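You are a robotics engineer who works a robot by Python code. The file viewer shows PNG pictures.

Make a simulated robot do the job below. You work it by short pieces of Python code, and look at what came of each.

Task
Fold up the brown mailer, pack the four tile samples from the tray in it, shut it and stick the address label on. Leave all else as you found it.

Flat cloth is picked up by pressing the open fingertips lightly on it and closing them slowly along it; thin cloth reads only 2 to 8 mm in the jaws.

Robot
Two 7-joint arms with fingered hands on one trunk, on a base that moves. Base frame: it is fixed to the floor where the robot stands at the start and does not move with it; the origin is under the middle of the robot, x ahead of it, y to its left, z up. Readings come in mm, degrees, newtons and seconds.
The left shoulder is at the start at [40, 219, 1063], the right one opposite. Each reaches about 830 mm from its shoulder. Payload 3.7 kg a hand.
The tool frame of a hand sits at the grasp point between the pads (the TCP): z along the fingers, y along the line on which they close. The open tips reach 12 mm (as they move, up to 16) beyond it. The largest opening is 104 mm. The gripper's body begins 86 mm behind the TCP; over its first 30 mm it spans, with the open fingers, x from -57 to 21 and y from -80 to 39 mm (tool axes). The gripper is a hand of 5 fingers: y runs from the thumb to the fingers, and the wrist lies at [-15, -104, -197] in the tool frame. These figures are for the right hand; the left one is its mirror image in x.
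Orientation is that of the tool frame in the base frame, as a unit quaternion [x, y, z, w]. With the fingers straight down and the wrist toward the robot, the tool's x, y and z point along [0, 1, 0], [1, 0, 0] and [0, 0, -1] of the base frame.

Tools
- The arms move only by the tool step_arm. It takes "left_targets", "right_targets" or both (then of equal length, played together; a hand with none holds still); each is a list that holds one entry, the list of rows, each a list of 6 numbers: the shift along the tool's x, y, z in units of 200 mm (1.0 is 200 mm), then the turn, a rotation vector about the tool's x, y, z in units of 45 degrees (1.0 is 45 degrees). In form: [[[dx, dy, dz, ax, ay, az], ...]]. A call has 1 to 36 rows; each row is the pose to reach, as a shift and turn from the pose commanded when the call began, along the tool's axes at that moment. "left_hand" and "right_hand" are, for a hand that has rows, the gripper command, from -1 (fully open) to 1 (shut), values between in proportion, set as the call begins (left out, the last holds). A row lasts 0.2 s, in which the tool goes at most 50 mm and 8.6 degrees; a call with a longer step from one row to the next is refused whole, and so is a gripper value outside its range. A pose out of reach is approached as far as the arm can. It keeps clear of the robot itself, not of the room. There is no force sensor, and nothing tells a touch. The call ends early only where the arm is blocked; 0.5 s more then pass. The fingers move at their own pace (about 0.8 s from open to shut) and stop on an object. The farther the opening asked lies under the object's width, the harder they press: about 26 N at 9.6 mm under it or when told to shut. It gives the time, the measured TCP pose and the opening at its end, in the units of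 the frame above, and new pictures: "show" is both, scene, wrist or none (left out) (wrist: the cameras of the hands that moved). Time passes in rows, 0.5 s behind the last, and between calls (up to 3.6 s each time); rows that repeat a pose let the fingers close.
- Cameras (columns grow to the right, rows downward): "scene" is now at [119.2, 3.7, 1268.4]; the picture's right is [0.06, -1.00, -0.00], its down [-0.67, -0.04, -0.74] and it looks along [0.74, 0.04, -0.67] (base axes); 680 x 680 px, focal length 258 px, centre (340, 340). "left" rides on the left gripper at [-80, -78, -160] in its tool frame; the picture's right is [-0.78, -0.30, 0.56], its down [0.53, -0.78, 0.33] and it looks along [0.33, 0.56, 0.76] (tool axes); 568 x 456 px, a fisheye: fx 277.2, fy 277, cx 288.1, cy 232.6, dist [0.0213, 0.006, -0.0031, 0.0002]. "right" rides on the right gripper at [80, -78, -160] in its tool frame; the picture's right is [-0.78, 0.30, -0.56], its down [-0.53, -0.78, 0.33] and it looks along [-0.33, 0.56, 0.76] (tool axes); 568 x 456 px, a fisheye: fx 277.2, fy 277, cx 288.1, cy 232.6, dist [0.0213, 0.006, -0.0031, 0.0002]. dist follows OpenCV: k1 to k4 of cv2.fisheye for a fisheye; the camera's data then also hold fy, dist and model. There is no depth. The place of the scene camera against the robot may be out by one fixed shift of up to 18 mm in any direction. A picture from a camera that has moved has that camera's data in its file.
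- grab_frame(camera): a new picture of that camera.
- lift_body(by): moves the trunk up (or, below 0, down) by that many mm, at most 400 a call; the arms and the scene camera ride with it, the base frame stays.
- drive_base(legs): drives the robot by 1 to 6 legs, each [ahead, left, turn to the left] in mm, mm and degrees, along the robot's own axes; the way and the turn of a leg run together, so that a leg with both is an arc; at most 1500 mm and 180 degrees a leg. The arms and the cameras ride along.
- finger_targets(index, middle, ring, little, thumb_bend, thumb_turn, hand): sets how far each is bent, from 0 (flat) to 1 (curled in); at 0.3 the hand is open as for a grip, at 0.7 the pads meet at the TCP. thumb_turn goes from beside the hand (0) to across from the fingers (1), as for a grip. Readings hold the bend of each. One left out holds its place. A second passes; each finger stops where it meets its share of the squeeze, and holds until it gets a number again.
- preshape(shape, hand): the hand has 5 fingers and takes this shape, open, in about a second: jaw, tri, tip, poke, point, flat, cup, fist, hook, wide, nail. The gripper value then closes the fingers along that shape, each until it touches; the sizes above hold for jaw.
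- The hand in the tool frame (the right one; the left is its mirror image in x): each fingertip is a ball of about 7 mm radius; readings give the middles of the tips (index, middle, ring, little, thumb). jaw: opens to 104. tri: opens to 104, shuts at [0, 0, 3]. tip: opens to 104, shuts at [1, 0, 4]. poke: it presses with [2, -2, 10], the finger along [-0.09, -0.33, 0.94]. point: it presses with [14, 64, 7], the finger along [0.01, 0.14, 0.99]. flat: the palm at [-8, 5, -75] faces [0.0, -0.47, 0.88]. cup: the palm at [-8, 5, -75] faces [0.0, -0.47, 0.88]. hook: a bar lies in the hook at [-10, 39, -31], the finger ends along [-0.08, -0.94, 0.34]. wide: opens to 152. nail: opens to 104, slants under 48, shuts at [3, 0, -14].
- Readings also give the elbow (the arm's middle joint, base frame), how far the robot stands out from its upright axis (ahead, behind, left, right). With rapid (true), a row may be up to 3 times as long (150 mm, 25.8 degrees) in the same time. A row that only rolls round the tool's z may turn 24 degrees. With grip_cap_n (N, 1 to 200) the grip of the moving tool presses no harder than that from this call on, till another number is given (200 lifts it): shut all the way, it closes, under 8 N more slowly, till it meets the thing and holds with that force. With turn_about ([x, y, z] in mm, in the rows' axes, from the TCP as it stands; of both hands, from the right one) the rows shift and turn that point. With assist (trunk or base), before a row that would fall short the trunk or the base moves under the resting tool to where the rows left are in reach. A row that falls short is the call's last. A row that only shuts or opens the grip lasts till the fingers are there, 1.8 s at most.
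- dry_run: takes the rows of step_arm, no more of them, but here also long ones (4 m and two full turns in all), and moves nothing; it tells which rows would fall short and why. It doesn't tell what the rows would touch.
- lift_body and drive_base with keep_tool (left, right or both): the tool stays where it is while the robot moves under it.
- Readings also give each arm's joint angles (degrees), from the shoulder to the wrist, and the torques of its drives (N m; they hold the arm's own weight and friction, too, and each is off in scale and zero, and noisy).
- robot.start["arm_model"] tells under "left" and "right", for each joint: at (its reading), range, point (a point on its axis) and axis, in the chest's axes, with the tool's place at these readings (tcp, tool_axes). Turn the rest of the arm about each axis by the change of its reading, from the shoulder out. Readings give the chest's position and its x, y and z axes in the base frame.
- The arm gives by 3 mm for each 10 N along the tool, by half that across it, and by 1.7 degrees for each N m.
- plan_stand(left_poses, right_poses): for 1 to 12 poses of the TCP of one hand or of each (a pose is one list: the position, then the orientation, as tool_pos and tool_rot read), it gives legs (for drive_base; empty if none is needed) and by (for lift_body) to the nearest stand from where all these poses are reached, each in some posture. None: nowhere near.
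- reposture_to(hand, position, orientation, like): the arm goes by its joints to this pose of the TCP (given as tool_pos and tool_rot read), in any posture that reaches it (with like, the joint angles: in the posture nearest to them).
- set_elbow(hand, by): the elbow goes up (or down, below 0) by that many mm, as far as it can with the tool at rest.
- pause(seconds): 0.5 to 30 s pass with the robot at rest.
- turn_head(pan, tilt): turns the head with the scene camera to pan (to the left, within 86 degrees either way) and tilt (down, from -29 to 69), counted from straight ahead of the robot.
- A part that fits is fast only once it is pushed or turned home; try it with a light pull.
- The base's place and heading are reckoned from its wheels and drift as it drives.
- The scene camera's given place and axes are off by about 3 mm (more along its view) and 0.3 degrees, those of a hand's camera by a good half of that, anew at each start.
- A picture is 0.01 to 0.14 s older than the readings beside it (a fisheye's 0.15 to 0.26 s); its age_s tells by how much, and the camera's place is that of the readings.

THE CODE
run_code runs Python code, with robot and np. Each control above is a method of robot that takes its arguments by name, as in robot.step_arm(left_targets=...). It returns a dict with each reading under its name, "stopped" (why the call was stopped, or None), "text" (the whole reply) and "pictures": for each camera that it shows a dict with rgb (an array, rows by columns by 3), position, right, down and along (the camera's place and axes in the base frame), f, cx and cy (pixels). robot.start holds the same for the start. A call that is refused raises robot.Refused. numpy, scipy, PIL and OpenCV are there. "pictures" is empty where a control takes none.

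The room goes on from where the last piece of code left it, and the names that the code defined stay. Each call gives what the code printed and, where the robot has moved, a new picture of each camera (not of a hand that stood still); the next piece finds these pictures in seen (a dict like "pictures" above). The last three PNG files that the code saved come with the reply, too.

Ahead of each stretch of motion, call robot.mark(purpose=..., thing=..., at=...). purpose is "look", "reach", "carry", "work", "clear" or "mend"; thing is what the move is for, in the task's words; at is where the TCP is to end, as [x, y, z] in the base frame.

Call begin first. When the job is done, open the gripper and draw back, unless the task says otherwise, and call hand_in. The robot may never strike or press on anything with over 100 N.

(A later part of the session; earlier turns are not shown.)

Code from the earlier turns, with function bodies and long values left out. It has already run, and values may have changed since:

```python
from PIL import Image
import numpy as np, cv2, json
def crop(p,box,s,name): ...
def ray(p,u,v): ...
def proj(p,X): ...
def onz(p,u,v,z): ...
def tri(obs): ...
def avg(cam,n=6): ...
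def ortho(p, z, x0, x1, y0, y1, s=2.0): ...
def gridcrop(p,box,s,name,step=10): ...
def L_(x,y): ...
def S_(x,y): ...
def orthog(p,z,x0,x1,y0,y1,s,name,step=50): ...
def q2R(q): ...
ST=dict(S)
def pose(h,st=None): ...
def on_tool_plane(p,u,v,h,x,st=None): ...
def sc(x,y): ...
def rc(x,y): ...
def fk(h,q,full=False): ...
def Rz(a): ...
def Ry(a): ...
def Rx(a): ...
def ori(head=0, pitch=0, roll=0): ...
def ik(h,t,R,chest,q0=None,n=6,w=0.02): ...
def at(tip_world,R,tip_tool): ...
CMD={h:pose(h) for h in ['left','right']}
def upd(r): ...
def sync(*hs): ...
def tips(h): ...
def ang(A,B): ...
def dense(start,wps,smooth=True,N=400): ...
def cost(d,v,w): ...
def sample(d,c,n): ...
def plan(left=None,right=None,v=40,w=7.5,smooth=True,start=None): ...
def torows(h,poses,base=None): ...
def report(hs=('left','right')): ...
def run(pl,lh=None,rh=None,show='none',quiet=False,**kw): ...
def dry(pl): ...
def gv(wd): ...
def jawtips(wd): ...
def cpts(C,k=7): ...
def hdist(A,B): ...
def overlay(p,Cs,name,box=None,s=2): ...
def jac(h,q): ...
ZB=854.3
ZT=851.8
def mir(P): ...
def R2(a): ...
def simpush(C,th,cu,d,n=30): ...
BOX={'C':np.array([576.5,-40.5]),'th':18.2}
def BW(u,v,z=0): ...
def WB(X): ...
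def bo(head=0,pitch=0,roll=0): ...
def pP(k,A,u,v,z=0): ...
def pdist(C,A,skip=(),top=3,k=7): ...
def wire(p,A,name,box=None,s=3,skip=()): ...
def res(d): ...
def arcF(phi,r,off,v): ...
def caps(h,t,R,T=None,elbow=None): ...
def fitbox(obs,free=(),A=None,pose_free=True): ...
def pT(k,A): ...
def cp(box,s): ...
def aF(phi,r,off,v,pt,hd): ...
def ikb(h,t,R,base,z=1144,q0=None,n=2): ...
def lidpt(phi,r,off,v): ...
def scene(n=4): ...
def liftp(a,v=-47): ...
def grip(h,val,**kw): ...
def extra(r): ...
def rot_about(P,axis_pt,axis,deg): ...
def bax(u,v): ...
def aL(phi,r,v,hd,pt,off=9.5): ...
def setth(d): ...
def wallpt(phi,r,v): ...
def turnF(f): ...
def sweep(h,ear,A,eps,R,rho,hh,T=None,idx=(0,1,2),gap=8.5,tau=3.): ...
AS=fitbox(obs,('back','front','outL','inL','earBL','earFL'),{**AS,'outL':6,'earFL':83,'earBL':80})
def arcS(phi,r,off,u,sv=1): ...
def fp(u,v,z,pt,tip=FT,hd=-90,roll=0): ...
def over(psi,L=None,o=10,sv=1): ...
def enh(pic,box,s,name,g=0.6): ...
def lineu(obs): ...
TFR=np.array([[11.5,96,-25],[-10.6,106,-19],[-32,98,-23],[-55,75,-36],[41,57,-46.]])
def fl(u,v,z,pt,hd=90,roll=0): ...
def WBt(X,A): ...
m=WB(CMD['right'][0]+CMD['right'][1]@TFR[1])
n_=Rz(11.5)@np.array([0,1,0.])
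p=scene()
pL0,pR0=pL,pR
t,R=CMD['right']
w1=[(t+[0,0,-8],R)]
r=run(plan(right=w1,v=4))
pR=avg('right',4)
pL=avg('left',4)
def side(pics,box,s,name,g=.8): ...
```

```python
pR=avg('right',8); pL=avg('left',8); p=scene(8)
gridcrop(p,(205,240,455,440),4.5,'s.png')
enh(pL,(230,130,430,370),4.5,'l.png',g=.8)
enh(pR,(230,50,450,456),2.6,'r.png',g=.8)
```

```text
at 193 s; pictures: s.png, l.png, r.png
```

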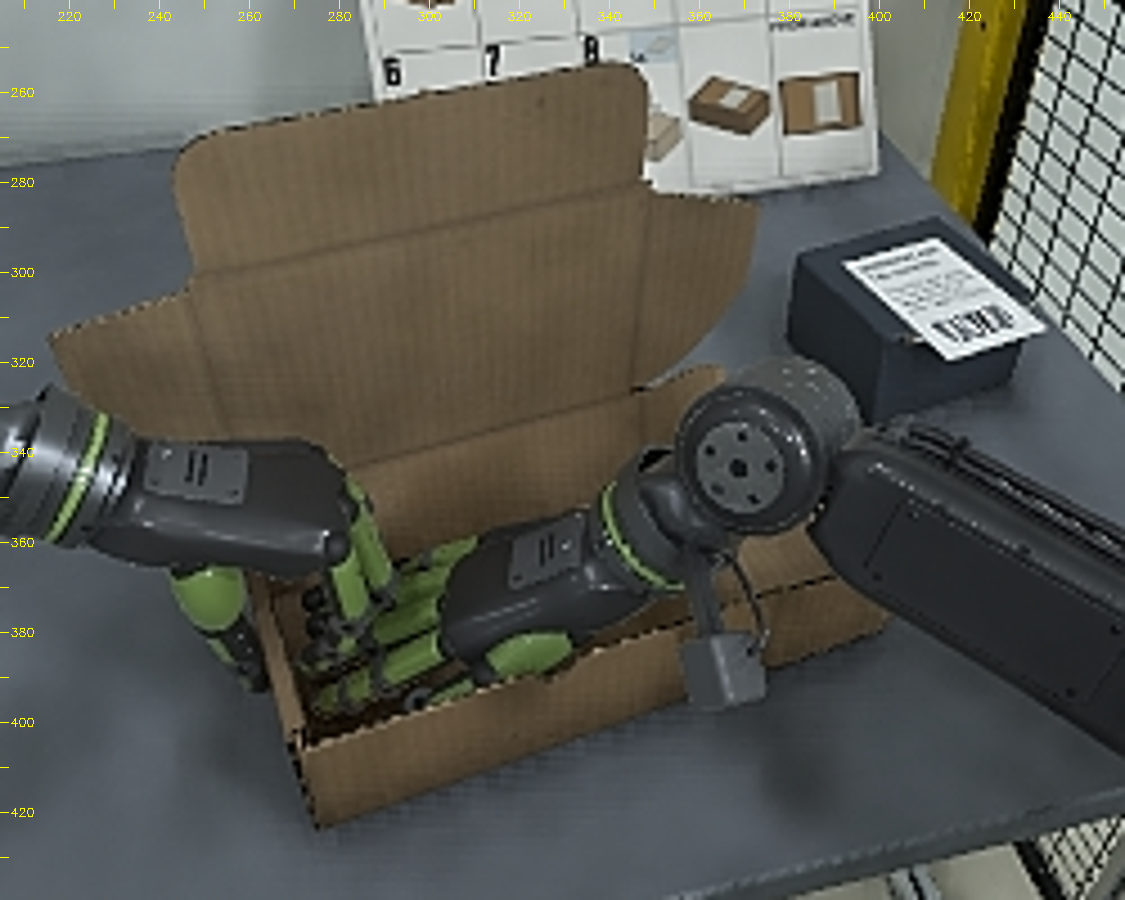

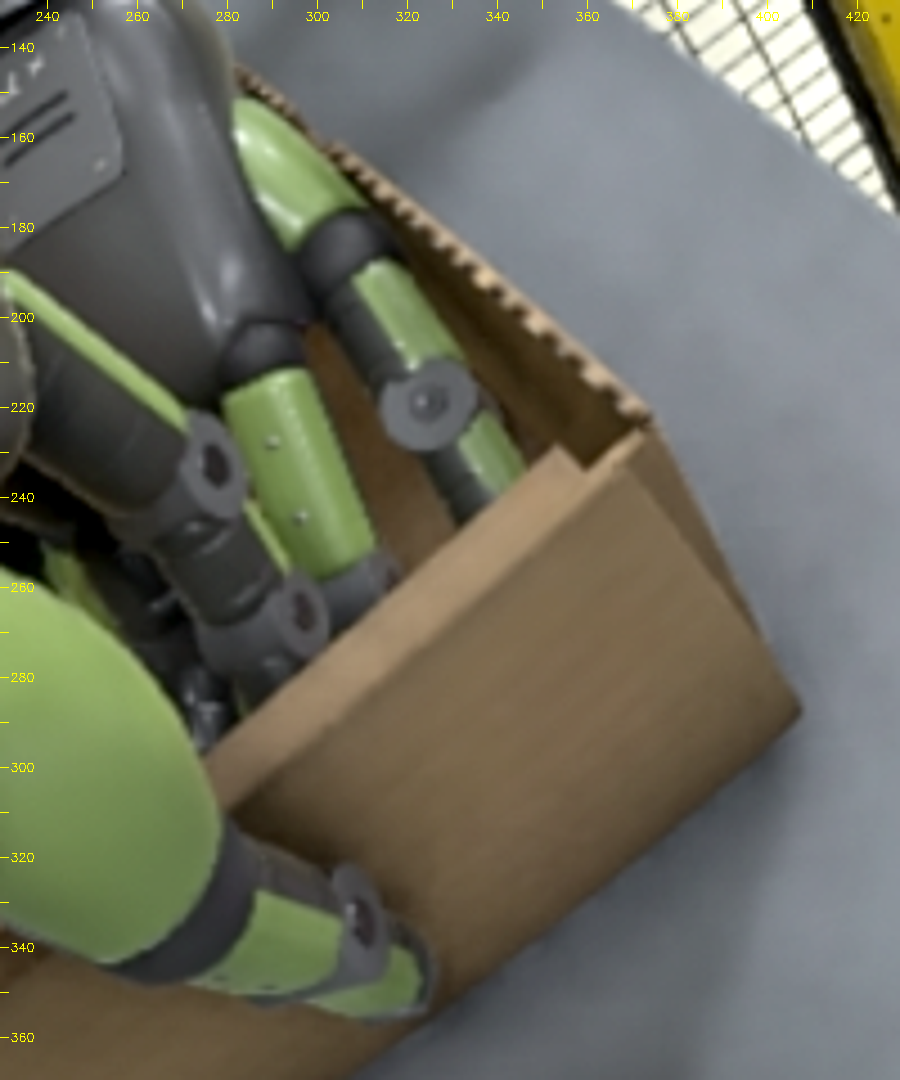

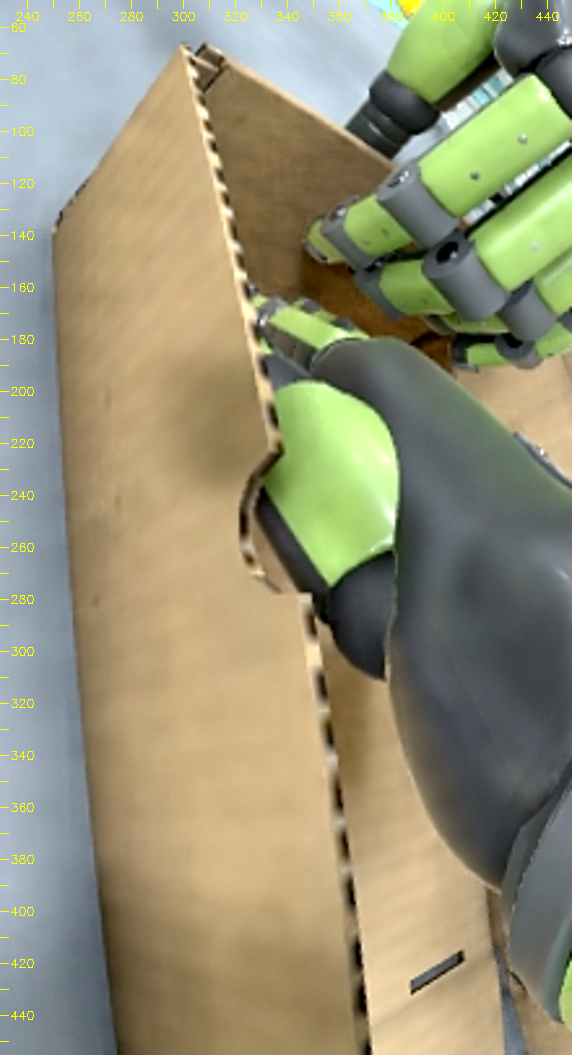

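```python
c=cp((205,240),4.5); cR=cp((230,50),2.6); cL=cp((230,130),4.5)
obs=[(p,c(317,828),'base',(-77,119.5,-1.2)),(p,c(305,746),'front',(-149,115)),(p,c(640,389),'back',(151,-113)),(p,c(645,186),'lid',(299,-107)),(p,c(197,277),'lid',(299,107)),
 (pR,cR(437,973),'base',(40,-113.5)),(pL,cL(803,712),'base',(-77,119.5,-1.2)),(pR,cR(185,45),'front',(-149,115)),(pL,cL(650,415),'front',(-149,115)),(pR,cR(54,232),'base',(-77.5,116,-1.2)),(pR,cR(305,594),'front',(-149,-15)),(pR,cR(275,447),'front',(-149,15))]
A1=fitbox(obs,['front','back','lid','roll'],AS)
print(WBt(tips('right'),A1).round(1)); print(WBt(tips('left'),A1).round(1))
print('inner edge',lineu([(pR,*cR(226,64)),(pR,*cR(385,167)),(pL,*cL(205,760)),(pL,*cL(555,447))]))
print('outer edge',lineu([(pR,*cR(208,43)),(pR,*cR(345,130)),(pL,*cL(228,812)),(pL,*cL(625,466))]))
print('corner inR',pP('inR',A1,72,-274), 'dispenser', onz(p,*c(876,424),ZT),onz(p,*c(788,337),ZT),onz(p,*c(1010,384),ZT))
```

```text
C [606.6  -7.3] th 16.0 {'back': 83.9, 'lid': 14.2, 'front': 84.1, 'earBR': -24.7, 'earBL': 90, 'earFR': -1.3, 'earFL': 90, 'wingR': 0.3, 'wingL': -21.1, 'tuck': 0.8, 'tilt': 0, 'outL': 90, 'inL': 166, 'roll': 0.3} res [ 0.3  1.7 -0.2  1.9 -1.2  0.8  0.5 -0.4 -1.1  0.3  0.  -1.4  2.1  1.7
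  1.6  1.5 -1.2  0.7  0.4  1.4  0.3  8.4 -1.  -8.7]
[[-19.   97.7  11.6]
 [  8.1 101.4  12.8]
 [ 21.5  82.3  13.6]
 [ 32.1  50.4  24.1]
 [-61.5  75.8  33.8]]
[[-19.7  98.4  51.7]
 [ -5.5  92.1  55.9]
 [  9.5  91.7  57.5]
 [ 19.7  66.2  63.1]
 [ -5.5 125.1  30.1]]
inner edge (array([110.7,  76. ]), array([ 0.2, -0.2,  0.1, -0.1]))
outer edge (array([119.3,  74.9]), array([ 0.2, -0.2, -0.1,  0.1]))
corner inR [ 751.58311518 -250.6626681   852.6857831 ] dispenser [ 759.61679136 -261.40564222  851.8       ] [ 861.2931266  -225.92669198  851.8       ] [ 789.78992804 -365.57645264  851.8       ]
at 193 s; pictures: none, as the robot has not moved
```

```python
obs=obs[:-2]; A1=fitbox(obs,['front','back','lid'],AS); AS.update(front=A1['front'],back=A1['back'],lid=A1['lid'],inL=178)
m=WB(CMD['right'][0]+CMD['right'][1]@TFR[1]); print(m)
hd0=np.degrees(np.arctan2(*CMD['right'][1][[1,0],1]))-BOX['th']; print(hd0)
w1=[fl(m[0]+1,92,16,3,hd0+5),fl(8,70,32,3,82),fl(8,30,62,3,93)]
for t,R in w1:
    C=caps('right',t,R,TFR); print(WB(t).round(),hdist(C,caps('left',*pose('left'))),pdist(C,AS,skip=('inL',),top=3))
pl=plan(right=w1,v=22); d=dry(pl)
robot.mark(purpose='clear',thing='left inner side wall of the mailer',at=[float(x) for x in w1[-1][0]])
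r=run(pl); report(['left'])
print(WB(tips('left')).round(1))
pR=avg('right',6); enh(pR,(240,60,450,230),5.5,'r.png',g=.7)
p=scene(); gridcrop(p,(205,240,455,440),4.5,'s.png')
```

```text
C [606.3  -8.4] th 15.7 {'back': 82.6, 'lid': 15.6, 'front': 83.4, 'earBR': -24.7, 'earBL': 90, 'earFR': -1.3, 'earFL': 90, 'wingR': 0.3, 'wingL': -21.1, 'tuck': 0.8, 'tilt': 0, 'outL': 90, 'inL': 166} res [ 0.6  1.8  0.   2.4 -0.8  0.4  0.5 -0.5 -1.   0.4 -0.   0.5  1.8  1.6
 -0.1  1.9  0.3  0.4  0.   2.5]
[  3.746884   105.53780355   6.5       ]
65.68587938510487
[-40.  -3.  -9.] (12.8, 'p0', 'f0') [(8.5, 'base', 'f1'), (11.9, 'front', 'th'), (15.5, 'earBL', 'f1')]
[-17. -32.   7.] (13.9, 'f2', 'f3') [(24.2, 'front', 'th'), (24.5, 'base', 'f1'), (26.8, 'back', 'f3')]
[  3. -75.  37.] (22.5, 'f1', 'f3') [(7.1, 'wingR', 'wrist'), (19.8, 'lid', 'palm'), (24.2, 'back', 'f3')]
7 rows; every row is in reach
right fingertips at the last pose, as now bent (base frame): [[588.0, 5.0, 920.0], [605.0, 26.0, 922.0], [629.0, 22.0, 922.0], [658.0, 7.0, 933.0], [574.0, -41.0, 943.0]]
right tcp [630.1 -78.5 893.6] err [0.6 1.6 1.8] 0.4 deg w 0.2 q [75, 2, -60, 39, 98, -92, -84] elb [ 400. -275. 1072.]
   tips tool [[10.9, 93.9, -21.7], [-10.2, 105.8, -19.5], [-31.2, 98.1, -24.2], [-54.7, 74.6, -36.0], [41.8, 57.0, -46.9]] tq [16.05, -1.02, 3.89, 4.55, 0.54, 0.27, 0.09]
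left tcp [565.4  67.4 900.7] err [-1.   3.2 -0.6] 0.4 deg w 19.2 q [43, 53, -41, 104, 102, -64, -46] elb [ 358.  414. 1007.]
   tips tool [[-4.0, -12.3, -8.1], [11.2, -8.5, -11.5], [25.9, -11.1, -13.9], [41.8, 12.0, -13.2], [3.4, -42.5, 4.4]] tq [9.05, 3.85, 6.8, 1.51, 0.87, 1.24, -0.22]
[[-19.5  98.7  50.9]
 [ -5.3  92.5  55.1]
 [  9.8  92.1  56.6]
 [ 20.   66.6  62.1]
 [ -6.4 121.9  30.6]]
at 195 s; pictures: scene, right, left, r.png, s.png
```

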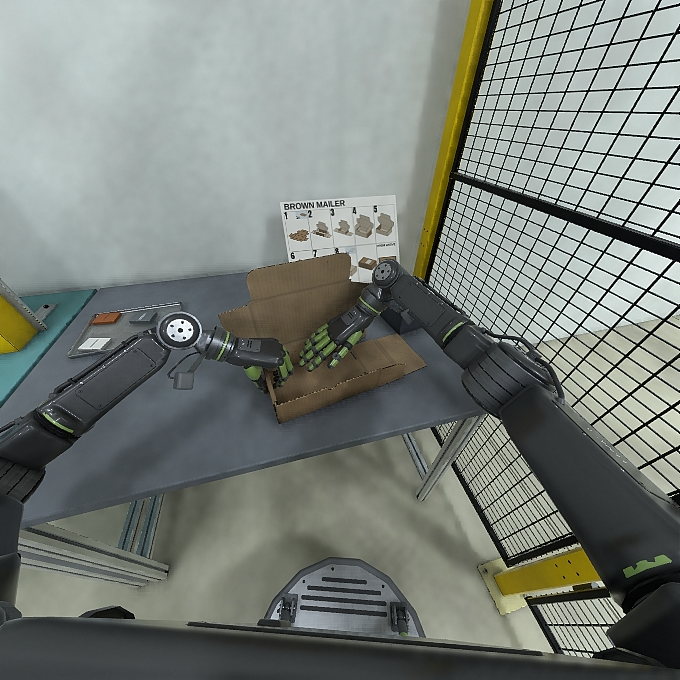

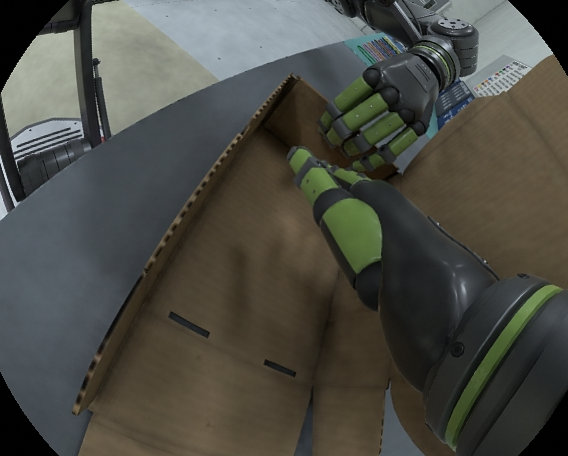

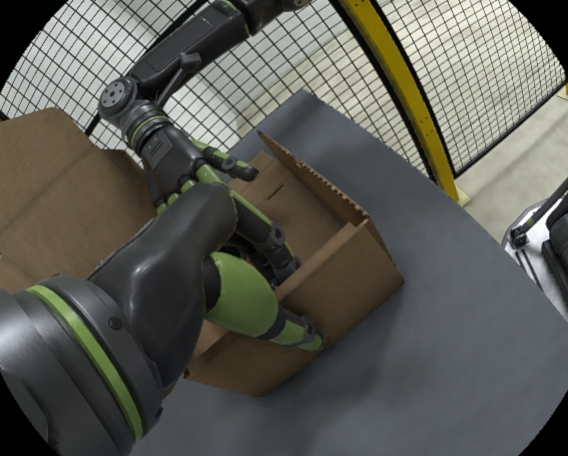

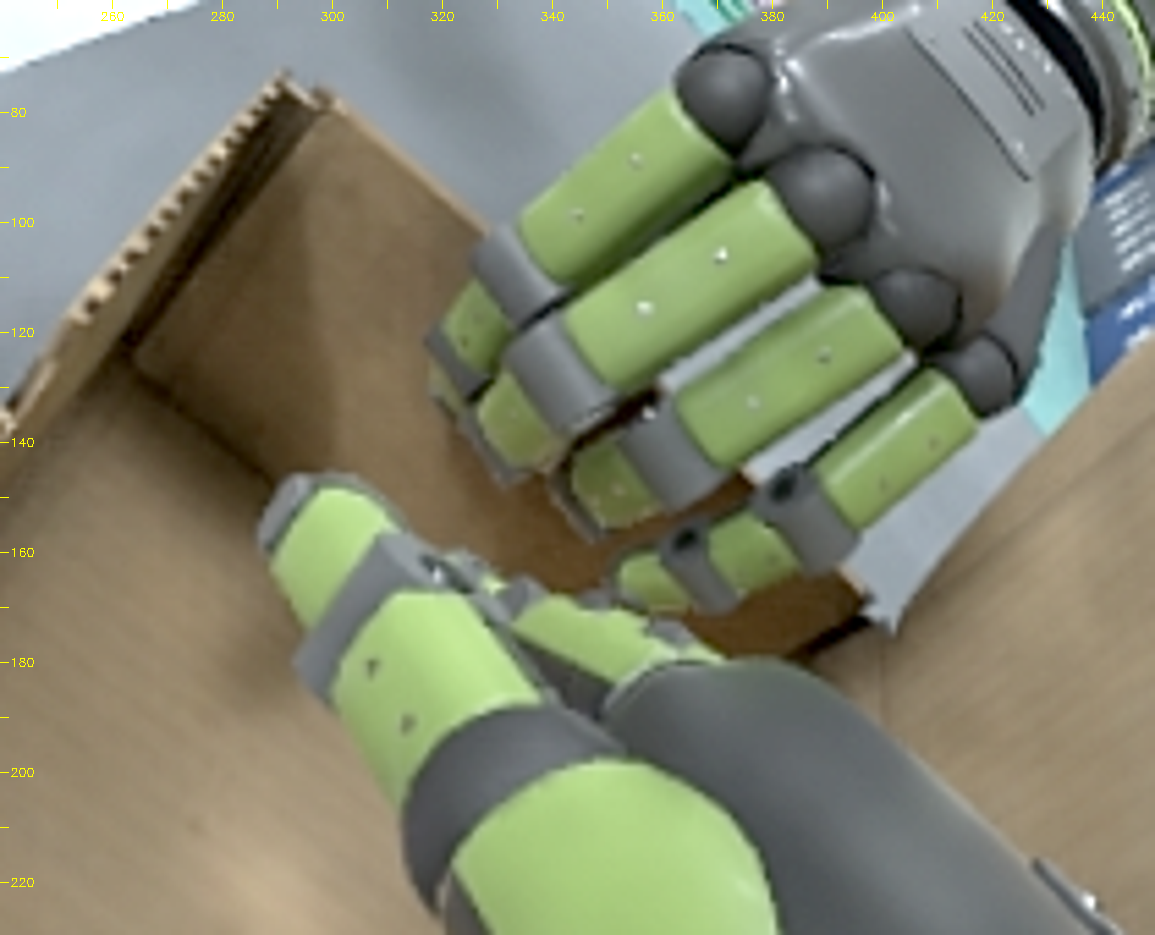

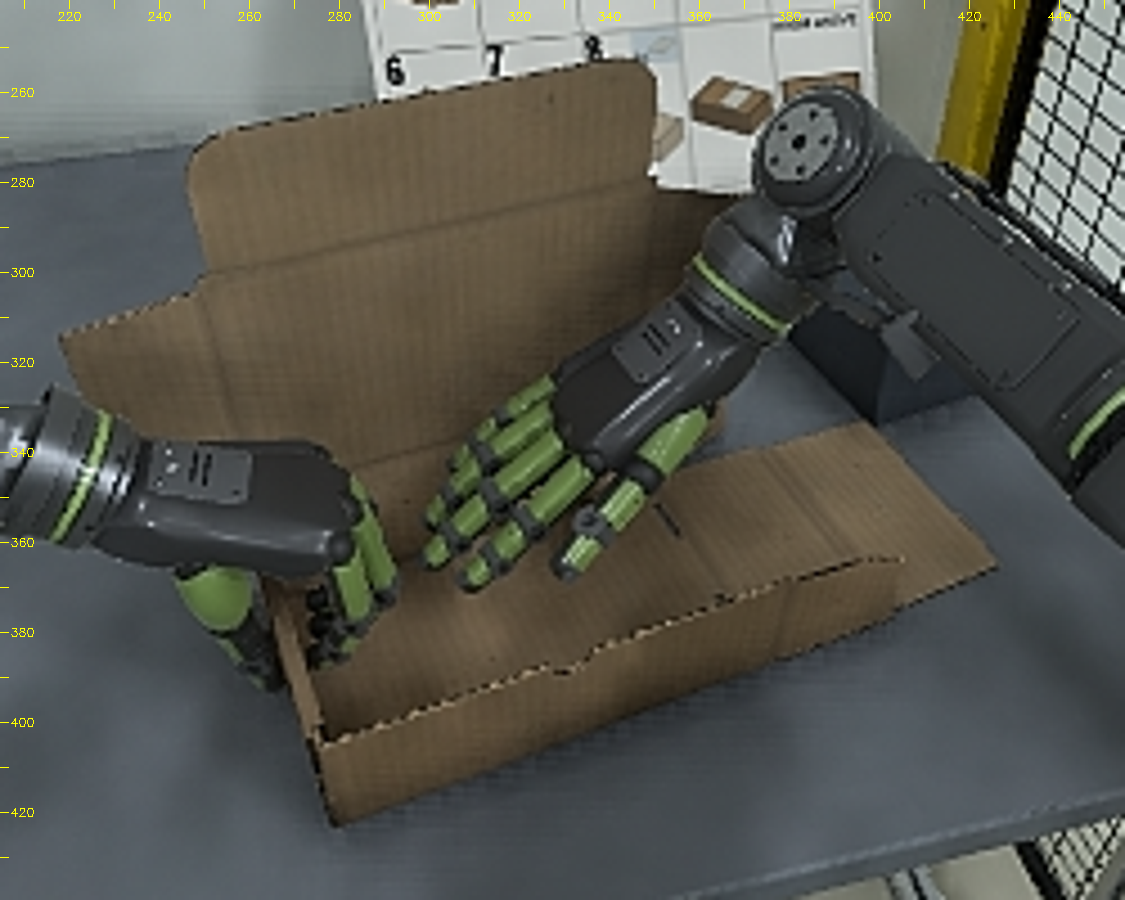

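```python
c=cp((205,240),4.5); cR=cp((240,60),5.5)
pL=avg('left',6)
obs=[(p,c(335,826),'base',(-77,119.5,-1.2)),(p,c(998,567),'inR',(-72,-272)),(p,c(862,422),'inR',(72,-272)),(p,c(667,520),'base',(40,-113.5)),(p,c(325,743),'front',(-149,115)),(p,c(650,184),'lid',(299,-107)),(p,c(207,275),'lid',(299,107)),
     (pR,(188.8,324.3),'base',(-40,-113.5)),(pR,(280,368),'base',(40,-113.5)),(pR,cR(283,72),'front',(-149,115)),(pL,(404,281),'base',(-77,119.5,-1.2))]
A1=fitbox(obs,['front','lid'],AS); AS.update(A1)
print(WB(tips('left')).round(1))
enh(pL,(180,190,420,410),4.5,'l.png',g=.8)
print('foot',WB(onz(pR,*cR(135,362),ZB)),WB(onz(pR,*cR(270,470),ZB)))
```

```text
C [610.8 -14.1] th 17.5 {'back': 82.6, 'lid': 15.9, 'front': 83.2, 'earBR': -24.7, 'earBL': 90, 'earFR': -1.3, 'earFL': 90, 'wingR': 0.3, 'wingL': -21.1, 'tuck': 0.8, 'tilt': 0, 'outL': 90, 'inL': 178} res [ 1.5  1.   1.2  0.4  0.4 -0.2  1.   0.6  1.2  1.9  1.1 -1.6  0.1  0.6
  1.7 -1.2 -0.3 -1.6 -0.4  2.4 -1.1 -0.3]
[[-19.  106.   50.9]
 [ -5.   99.3  55.1]
 [ 10.   98.5  56.6]
 [ 19.5  72.7  62.1]
 [ -5.2 128.8  30.6]]
foot [-71.39796094 117.0712167    0.        ] [-33.77768106 116.45606484   0.        ]
at 195 s; pictures: l.png
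```

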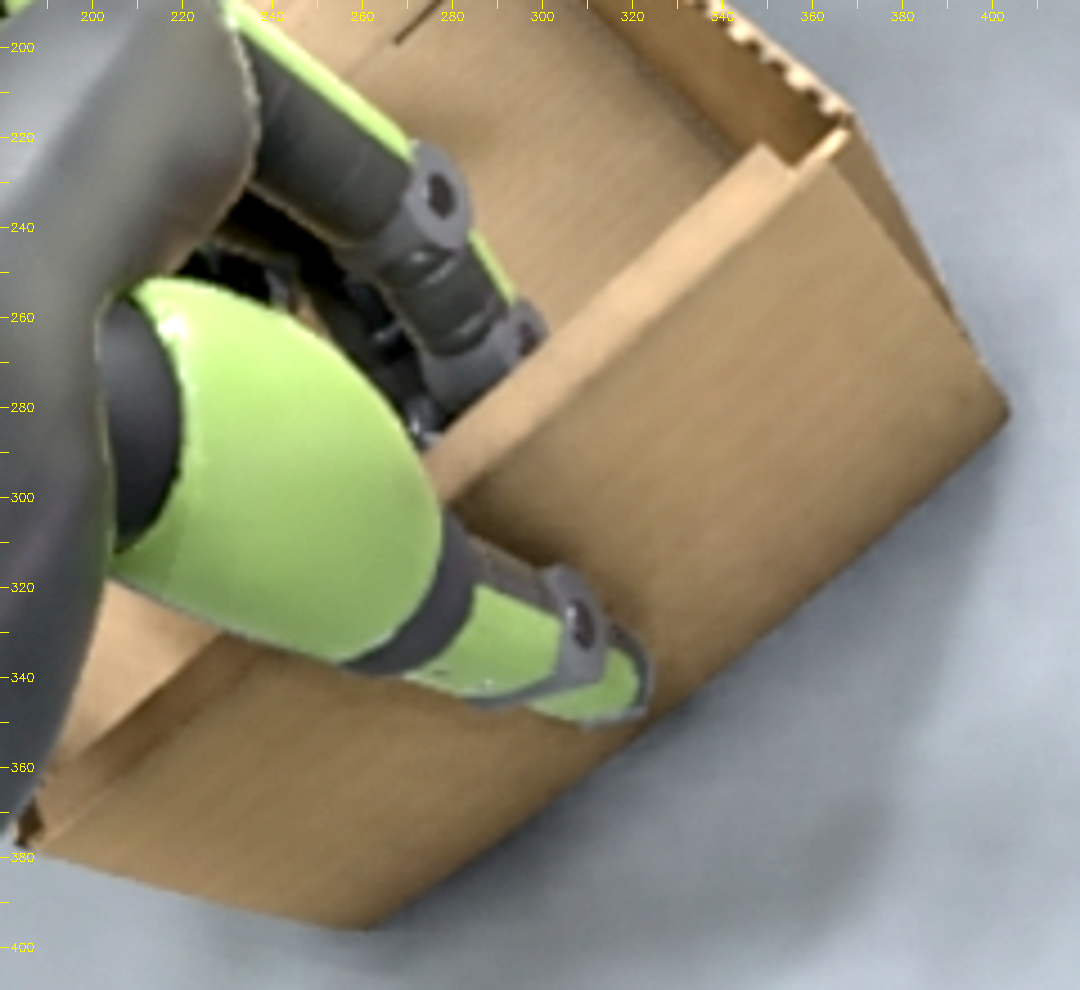

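```python
Bnow=dict(BOX)
BT={'C':np.array([572.,-60.]),'th':-22.}
BOX.update(BT)
base=ST['robot x, y, heading']
A=dict(AS); A.update(outL=90,inL=180)
GL=(BW(-79,34,32),bo(0,-14)); CLh=caps('left',*GL,jawtips(2))
q=np.array(ST['right_joint angles'])
for eps,hd,pt,rho,hh in [(-25,100,-4,52,27),(-10,97,-4,52,27),(20,90,-4,50,27),(55,80,-4,48,27),(90,68,-4,46,27),(125,55,-4,45,27),(150,47,-4,44,27),(170,41,-4,44,27)]:
    R=bo(hd,pt,0); (t,R),A2=sweep('right','earBR',A,eps,R,rho,hh,T=TFR)
    q,e,mg,el,wr=ikb('right',t,R,base,q0=q,n=1)
    C=caps('right',t,R,TFR,elbow=el)
    print(eps,WB(t+R@TFR[1]).round(),q.round(),round(e,1),wr.round(),hdist(C,CLh),pdist(C,A2,top=4))
BOX.update(Bnow)
```

```text
-25 [ 129. -145.   16.] [ 71.  38. -67.  57. 103. -81. -74.] 0.0 [ 600. -437. 1063.] (223.7, 'f0', 'p0') [(-9.0, 'earBR', 'p0'), (32.1, 'outR', 'f0'), (40.7, 'inR', 'th'), (43.2, 'back', 'f0')]
-10 [ 117. -153.   18.] [ 69.  43. -67.  66. 103. -78. -68.] 0.0 [ 577. -437. 1065.] (221.0, 'f0', 'p0') [(-6.0, 'earBR', 'p0'), (24.3, 'outR', 'f0'), (39.4, 'inR', 'f0'), (43.5, 'back', 'f0')]
20 [  93. -155.   21.] [ 64.  51. -65.  83. 100. -72. -54.] 0.0 [ 530. -423. 1068.] (206.6, 'f0', 'p0') [(-1.5, 'earBR', 'f0'), (19.2, 'outR', 'f1'), (33.5, 'back', 'f1'), (34.6, 'inR', 'f0')]
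55 [  68. -144.   25.] [ 60.  57. -64.  99.  92. -65. -33.] 0.0 [ 480. -389. 1072.] (181.0, 'f0', 'p0') [(-1.5, 'earBR', 'f0'), (17.3, 'outR', 'f1'), (23.3, 'back', 'f1'), (28.4, 'base', 'f1')]
90 [  45. -124.   30.] [ 60.  60. -67. 115.  78. -61.  -5.] 0.0 [ 433. -336. 1076.] (147.2, 'f0', 'p0') [(-1.5, 'earBR', 'f1'), (22.2, 'back', 'f2'), (22.2, 'outR', 'f1'), (22.6, 'base', 'f1')]
125 [ 38. -96.  32.] [ 64.  55. -73. 123.  62. -64.  25.] 0.0 [ 408. -274. 1078.] (86.0, 'cam', 'cam') [(-1.5, 'earBR', 'f1'), (22.2, 'back', 'f2'), (24.2, 'base', 'f1'), (28.9, 'outR', 'f2')]
150 [ 46. -74.  29.] [ 68.  48. -79. 123.  54. -68.  42.] 0.0 [ 410. -233. 1076.] (42.4, 'cam', 'cam') [(-1.5, 'earBR', 'f1'), (16.2, 'back', 'f2'), (21.5, 'base', 'f1'), (31.8, 'earFR', 'thenar')]
170 [ 56. -57.  25.] [ 71.  43. -83. 121.  49. -71.  53.] 0.0 [ 418. -202. 1072.] (9.1, 'cam', 'cam') [(-1.5, 'earBR', 'f2'), (7.7, 'back', 'f2'), (17.9, 'base', 'f1'), (28.3, 'lid', 'f3')]
at 195 s; pictures: none, as the robot has not moved
```

```python
def flw(x,y,z,hd,pt):
    R=ori(hd,pt,0); return (at([x,y,z],R,TFR[1]),R)
w1=[flw(598,-50,962,100,0),flw(600,-210,968,88,-4),flw(614,-332,935,80,-6)]
pl=plan(right=w1,v=45); d=dry(pl); assert 'every row' in d['text']
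print(min(pdist(caps('right',t,R,TFR),AS,top=1)[0] for t,R in pl['right']))
robot.mark(purpose='reach',thing='right back ear of the mailer',at=[float(x) for x in w1[-1][0]])
r=run(pl)
F4=np.array([2.5,9.5,4.5])
wl=[(pose('left')[0]+bax(0,8)+[0,0,22],bo(-102,20)),(BW(-3,122,104),bo(-90,38))]
pl=plan(left=wl,v=30); d=dry(pl); assert 'every row' in d['text']
PR=fp(0,116,90,38,tip=F4)
robot.mark(purpose='reach',thing='top of the left side wall',at=[float(x) for x in PR[0]])
r=run(pl,lh=gv(70))
r=run(plan(left=[PR],v=8),lh=gv(5))
print(WB(tips('left')).round(1))
pL=avg('left',6); enh(pL,(180,190,420,410),4.5,'l.png',g=.8)
p=scene(); gridcrop(p,(205,240,455,440),4.5,'s.png')
```

```text
10 rows; every row is in reach
right fingertips at the last pose, as now bent (base frame): [[590.0, -339.0, 939.0], [614.0, -331.0, 936.0], [634.0, -342.0, 942.0], [652.0, -368.0, 956.0], [555.0, -367.0, 969.0]]
(25.8, 'wingR', 'wrist')
right tcp [ 584.9 -435.7  927.6] err [-0.   0.2  0.4] 0.3 deg w 0.2 q [75, 41, -55, 50, 97, -97, -82] elb [ 296. -467. 1092.]
   tips tool [[10.9, 93.9, -21.7], [-10.2, 105.8, -19.5], [-31.2, 98.1, -24.2], [-54.7, 74.6, -36.0], [41.8, 57.0, -46.9]] tq [14.35, 2.81, 4.88, 3.62, 0.47, 0.37, 0.05]
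4 rows; every row is in reach
left fingertips at the last pose, as now bent (base frame): [[562.0, 114.0, 957.0], [577.0, 118.0, 961.0], [589.0, 125.0, 963.0], [611.0, 113.0, 976.0], [564.0, 132.0, 928.0]]
left tcp [570.5 102.2 959.5] err [-0.8  0.8  1.2] 0.3 deg w 69.9 q [19, 65, -22, 112, 123, -40, -57] elb [ 284.  472. 1016.]
   tips tool [[-6.4, 41.5, 4.5], [11.0, 42.0, 4.3], [27.8, 41.9, -0.9], [42.0, 43.8, -12.6], [-0.1, -43.8, 3.9]] tq [6.63, 8.78, 6.67, 0.87, 0.61, 0.1, -0.03]
left tcp [570.5 104.7 942.2] err [-0.  -0.9  0.2] 0.2 deg w 14.7 q [16, 64, -21, 110, 124, -40, -61] elb [ 280.  468. 1010.]
   tips tool [[-5.4, 11.9, 4.1], [11.1, 12.4, 3.2], [28.3, 12.4, 0.0], [43.4, 14.1, -12.6], [-0.1, -16.3, 3.0]] tq [6.5, 9.47, 6.73, 1.26, 0.64, 0.1, -0.06]
[[ -8.2 113.5  92. ]
 [  8.3 113.7  93. ]
 [ 25.5 115.7  95.4]
 [ 40.7 122.1 106.4]
 [ -2.9 136.4  75.5]]
at 200 s; pictures: scene, right, left, l.png, s.png
```

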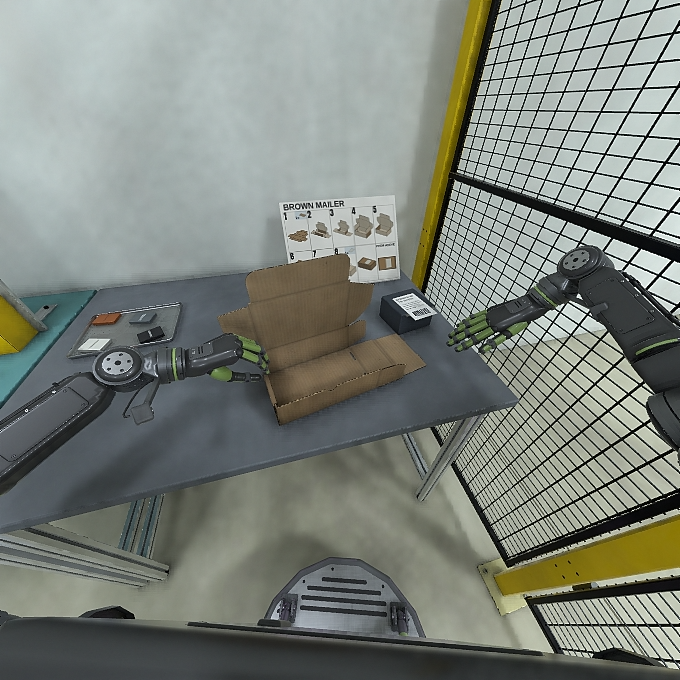

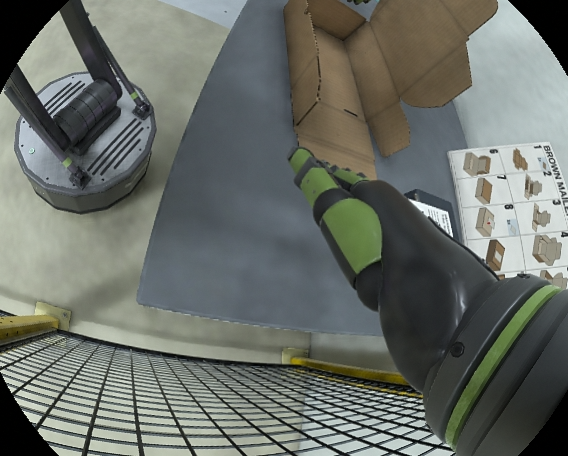

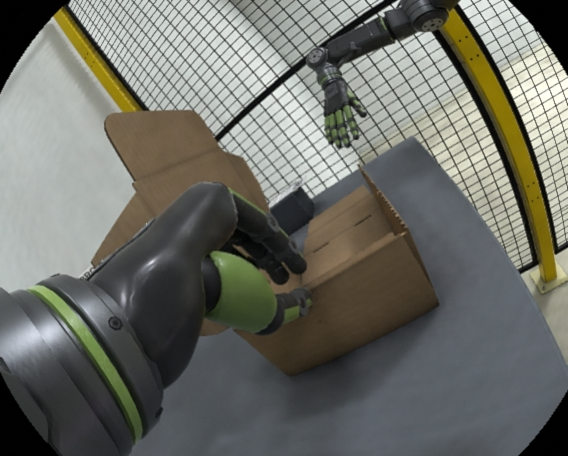

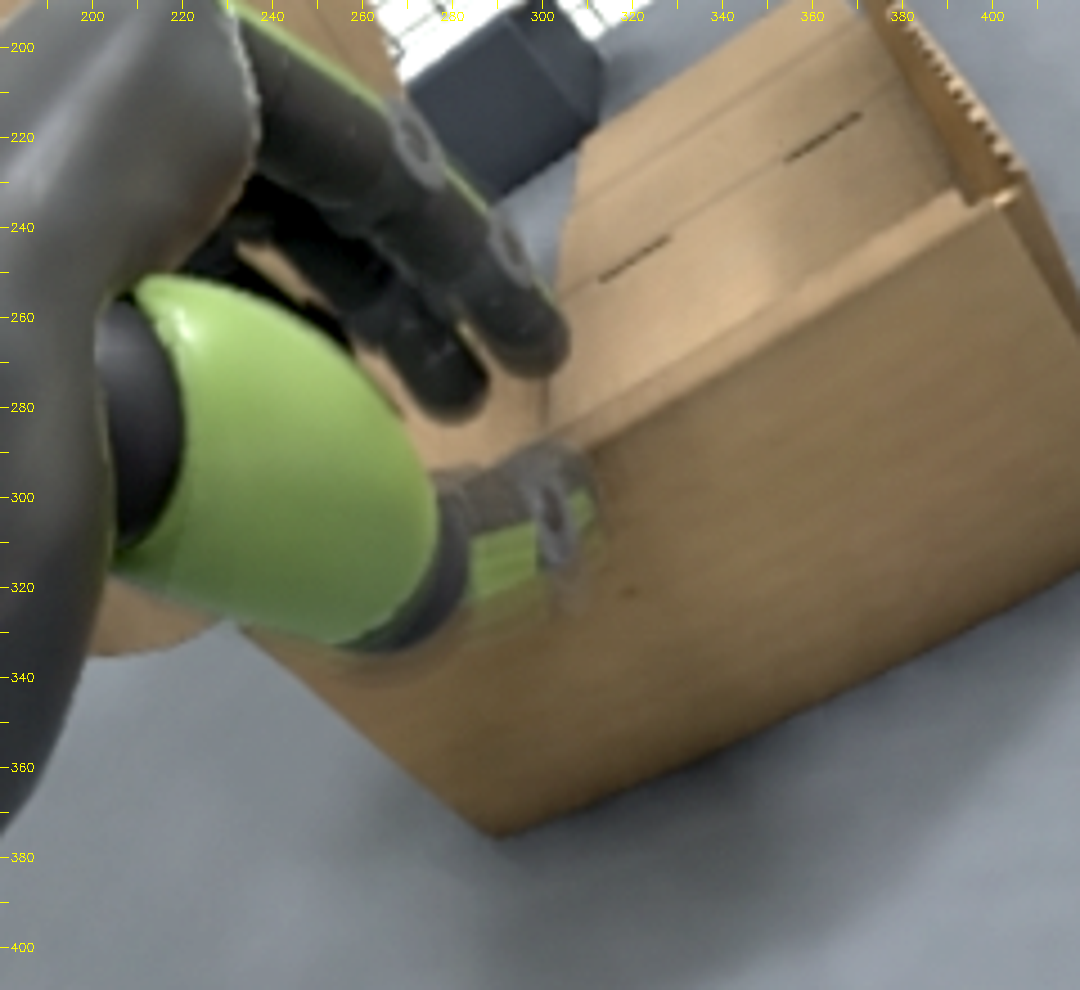

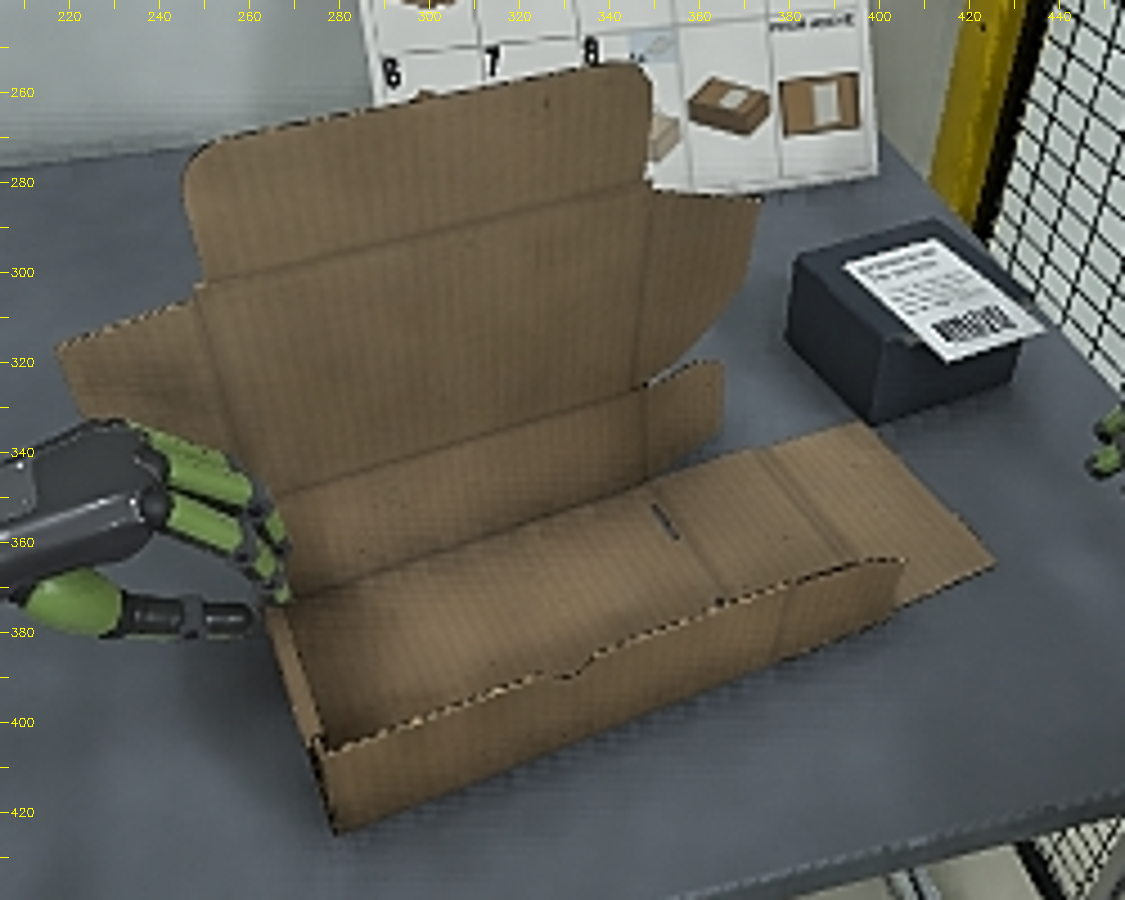

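```python
pL0=avg('left',8); p=scene(8); pR0=avg('right',8)
enh(pL0,(290,220,420,310),9,'l.png',g=.8); enh(p,(250,355,300,430),12,'s.png',g=.8); enh(pR0,(270,0,420,130),7,'r.png',g=.8)
```

```text
at 200 s; pictures: l.png, s.png, r.png
```

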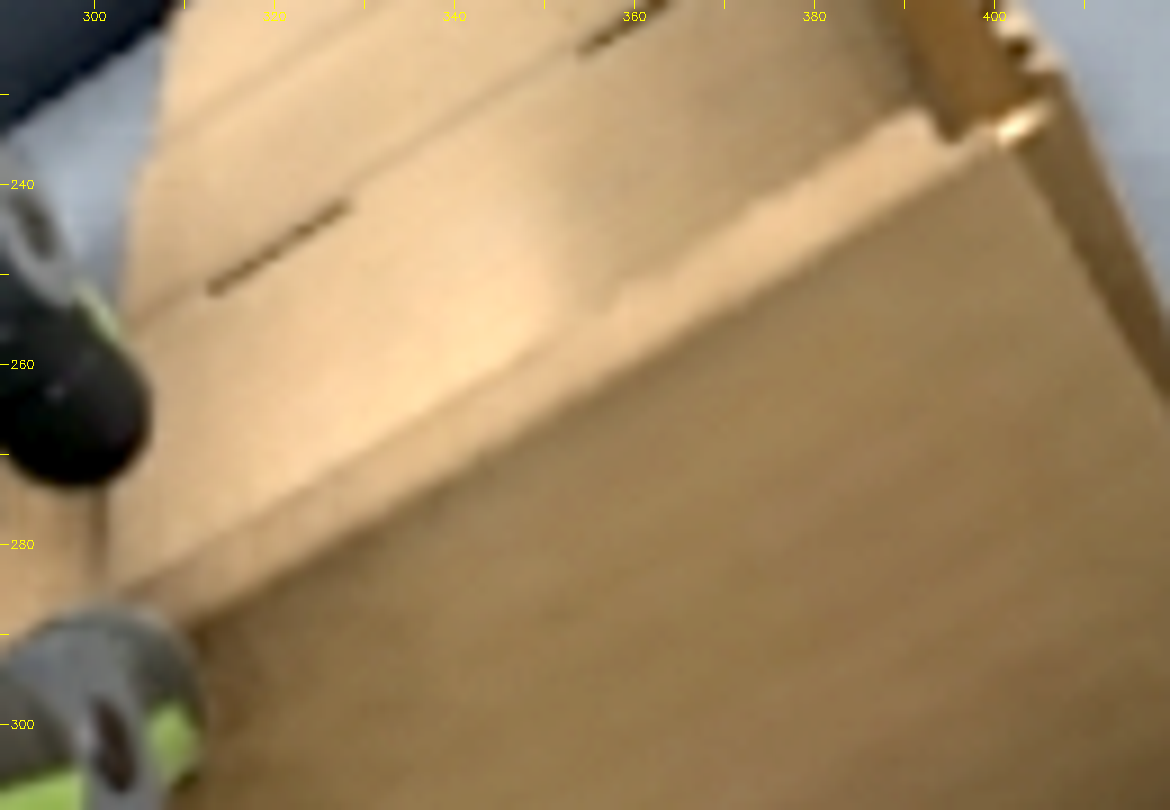

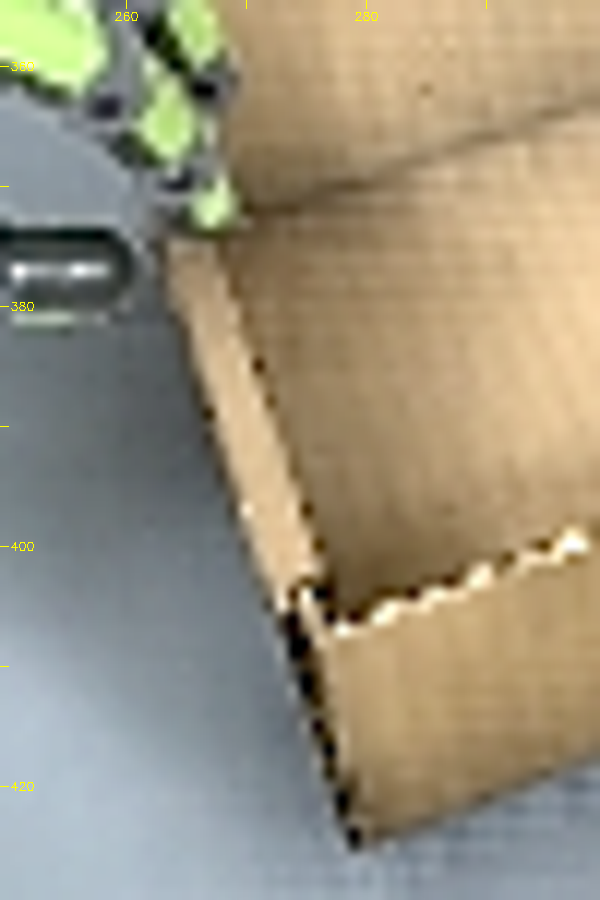

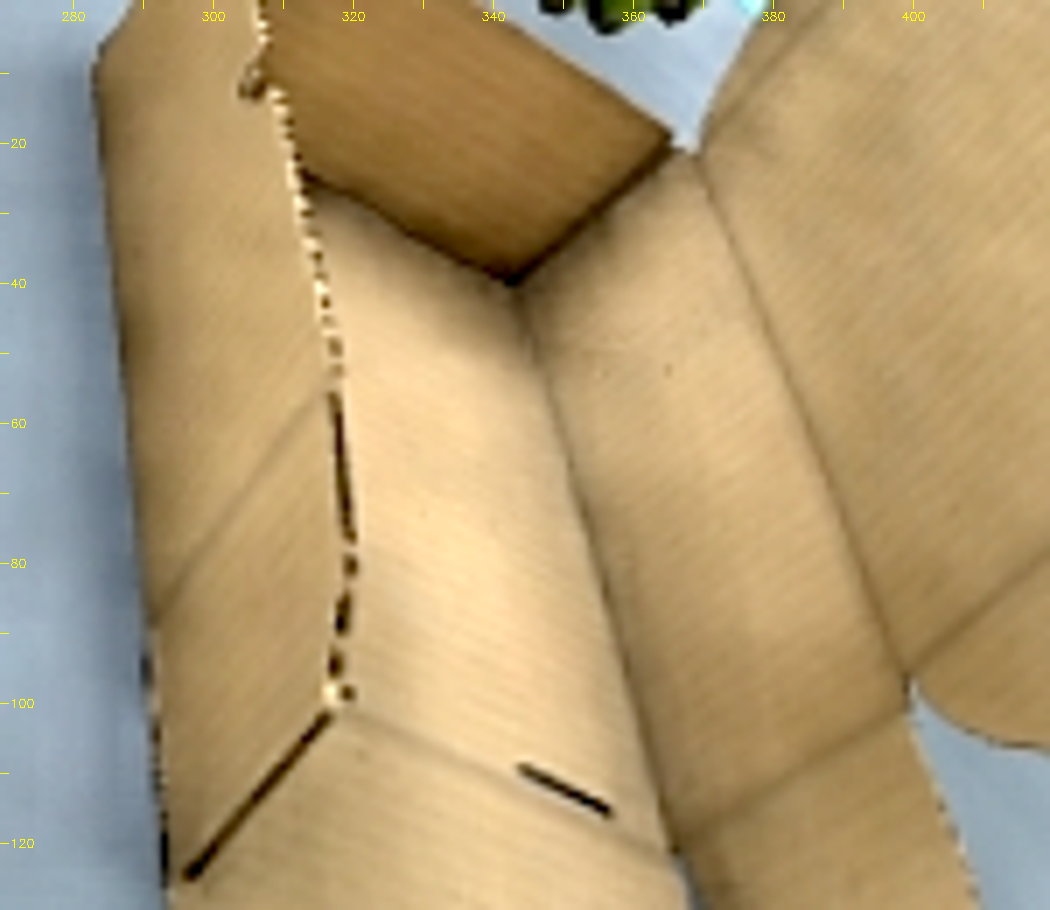

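```python
PD=fp(0,116.5,68,38,tip=F4)
robot.mark(purpose='work',thing='top of the left side wall',at=[float(x) for x in PD[0]])
r=run(plan(left=[PD],v=6)); print(extra(r)); print([l for l in r['text'].split('\n') if 'click' in l.lower()])
print(WB(tips('left')).round(1))
pL1=avg('left',8); pR1=avg('right',8); p1=scene(8)
enh(pL1,(290,200,420,290),9,'l.png',g=.8); side([p,p1],(250,355,300,430),10,'s.png'); side([pR0,pR1],(305,0,385,50),8,'r.png')
```

```text
left tcp [570.5 106.2 929.8] err [0.1 0.2 9.8] 1.0 deg w 6.7 q [14, 62, -20, 109, 124, -41, -64] elb [ 275.  464. 1001.]
   tips tool [[-6.2, 10.9, 5.2], [11.8, 12.0, 3.8], [27.8, 10.0, -0.5], [43.1, 12.1, -12.4], [0.4, -9.9, 3.1]] tq [-0.84, 9.0, 0.83, -1.89, -1.37, -1.22, -0.31]
{"left joints allow a turn about the tool's z of": [150.0, -20.0]}
[]
[[ -8.5 115.1  78.2]
 [  9.5 115.2  80.2]
 [ 25.5 119.6  82.4]
 [ 40.6 125.5  93.1]
 [ -1.9 132.6  66.9]]
at 202 s; pictures: scene, left, s.png, _t.png, r.png
```

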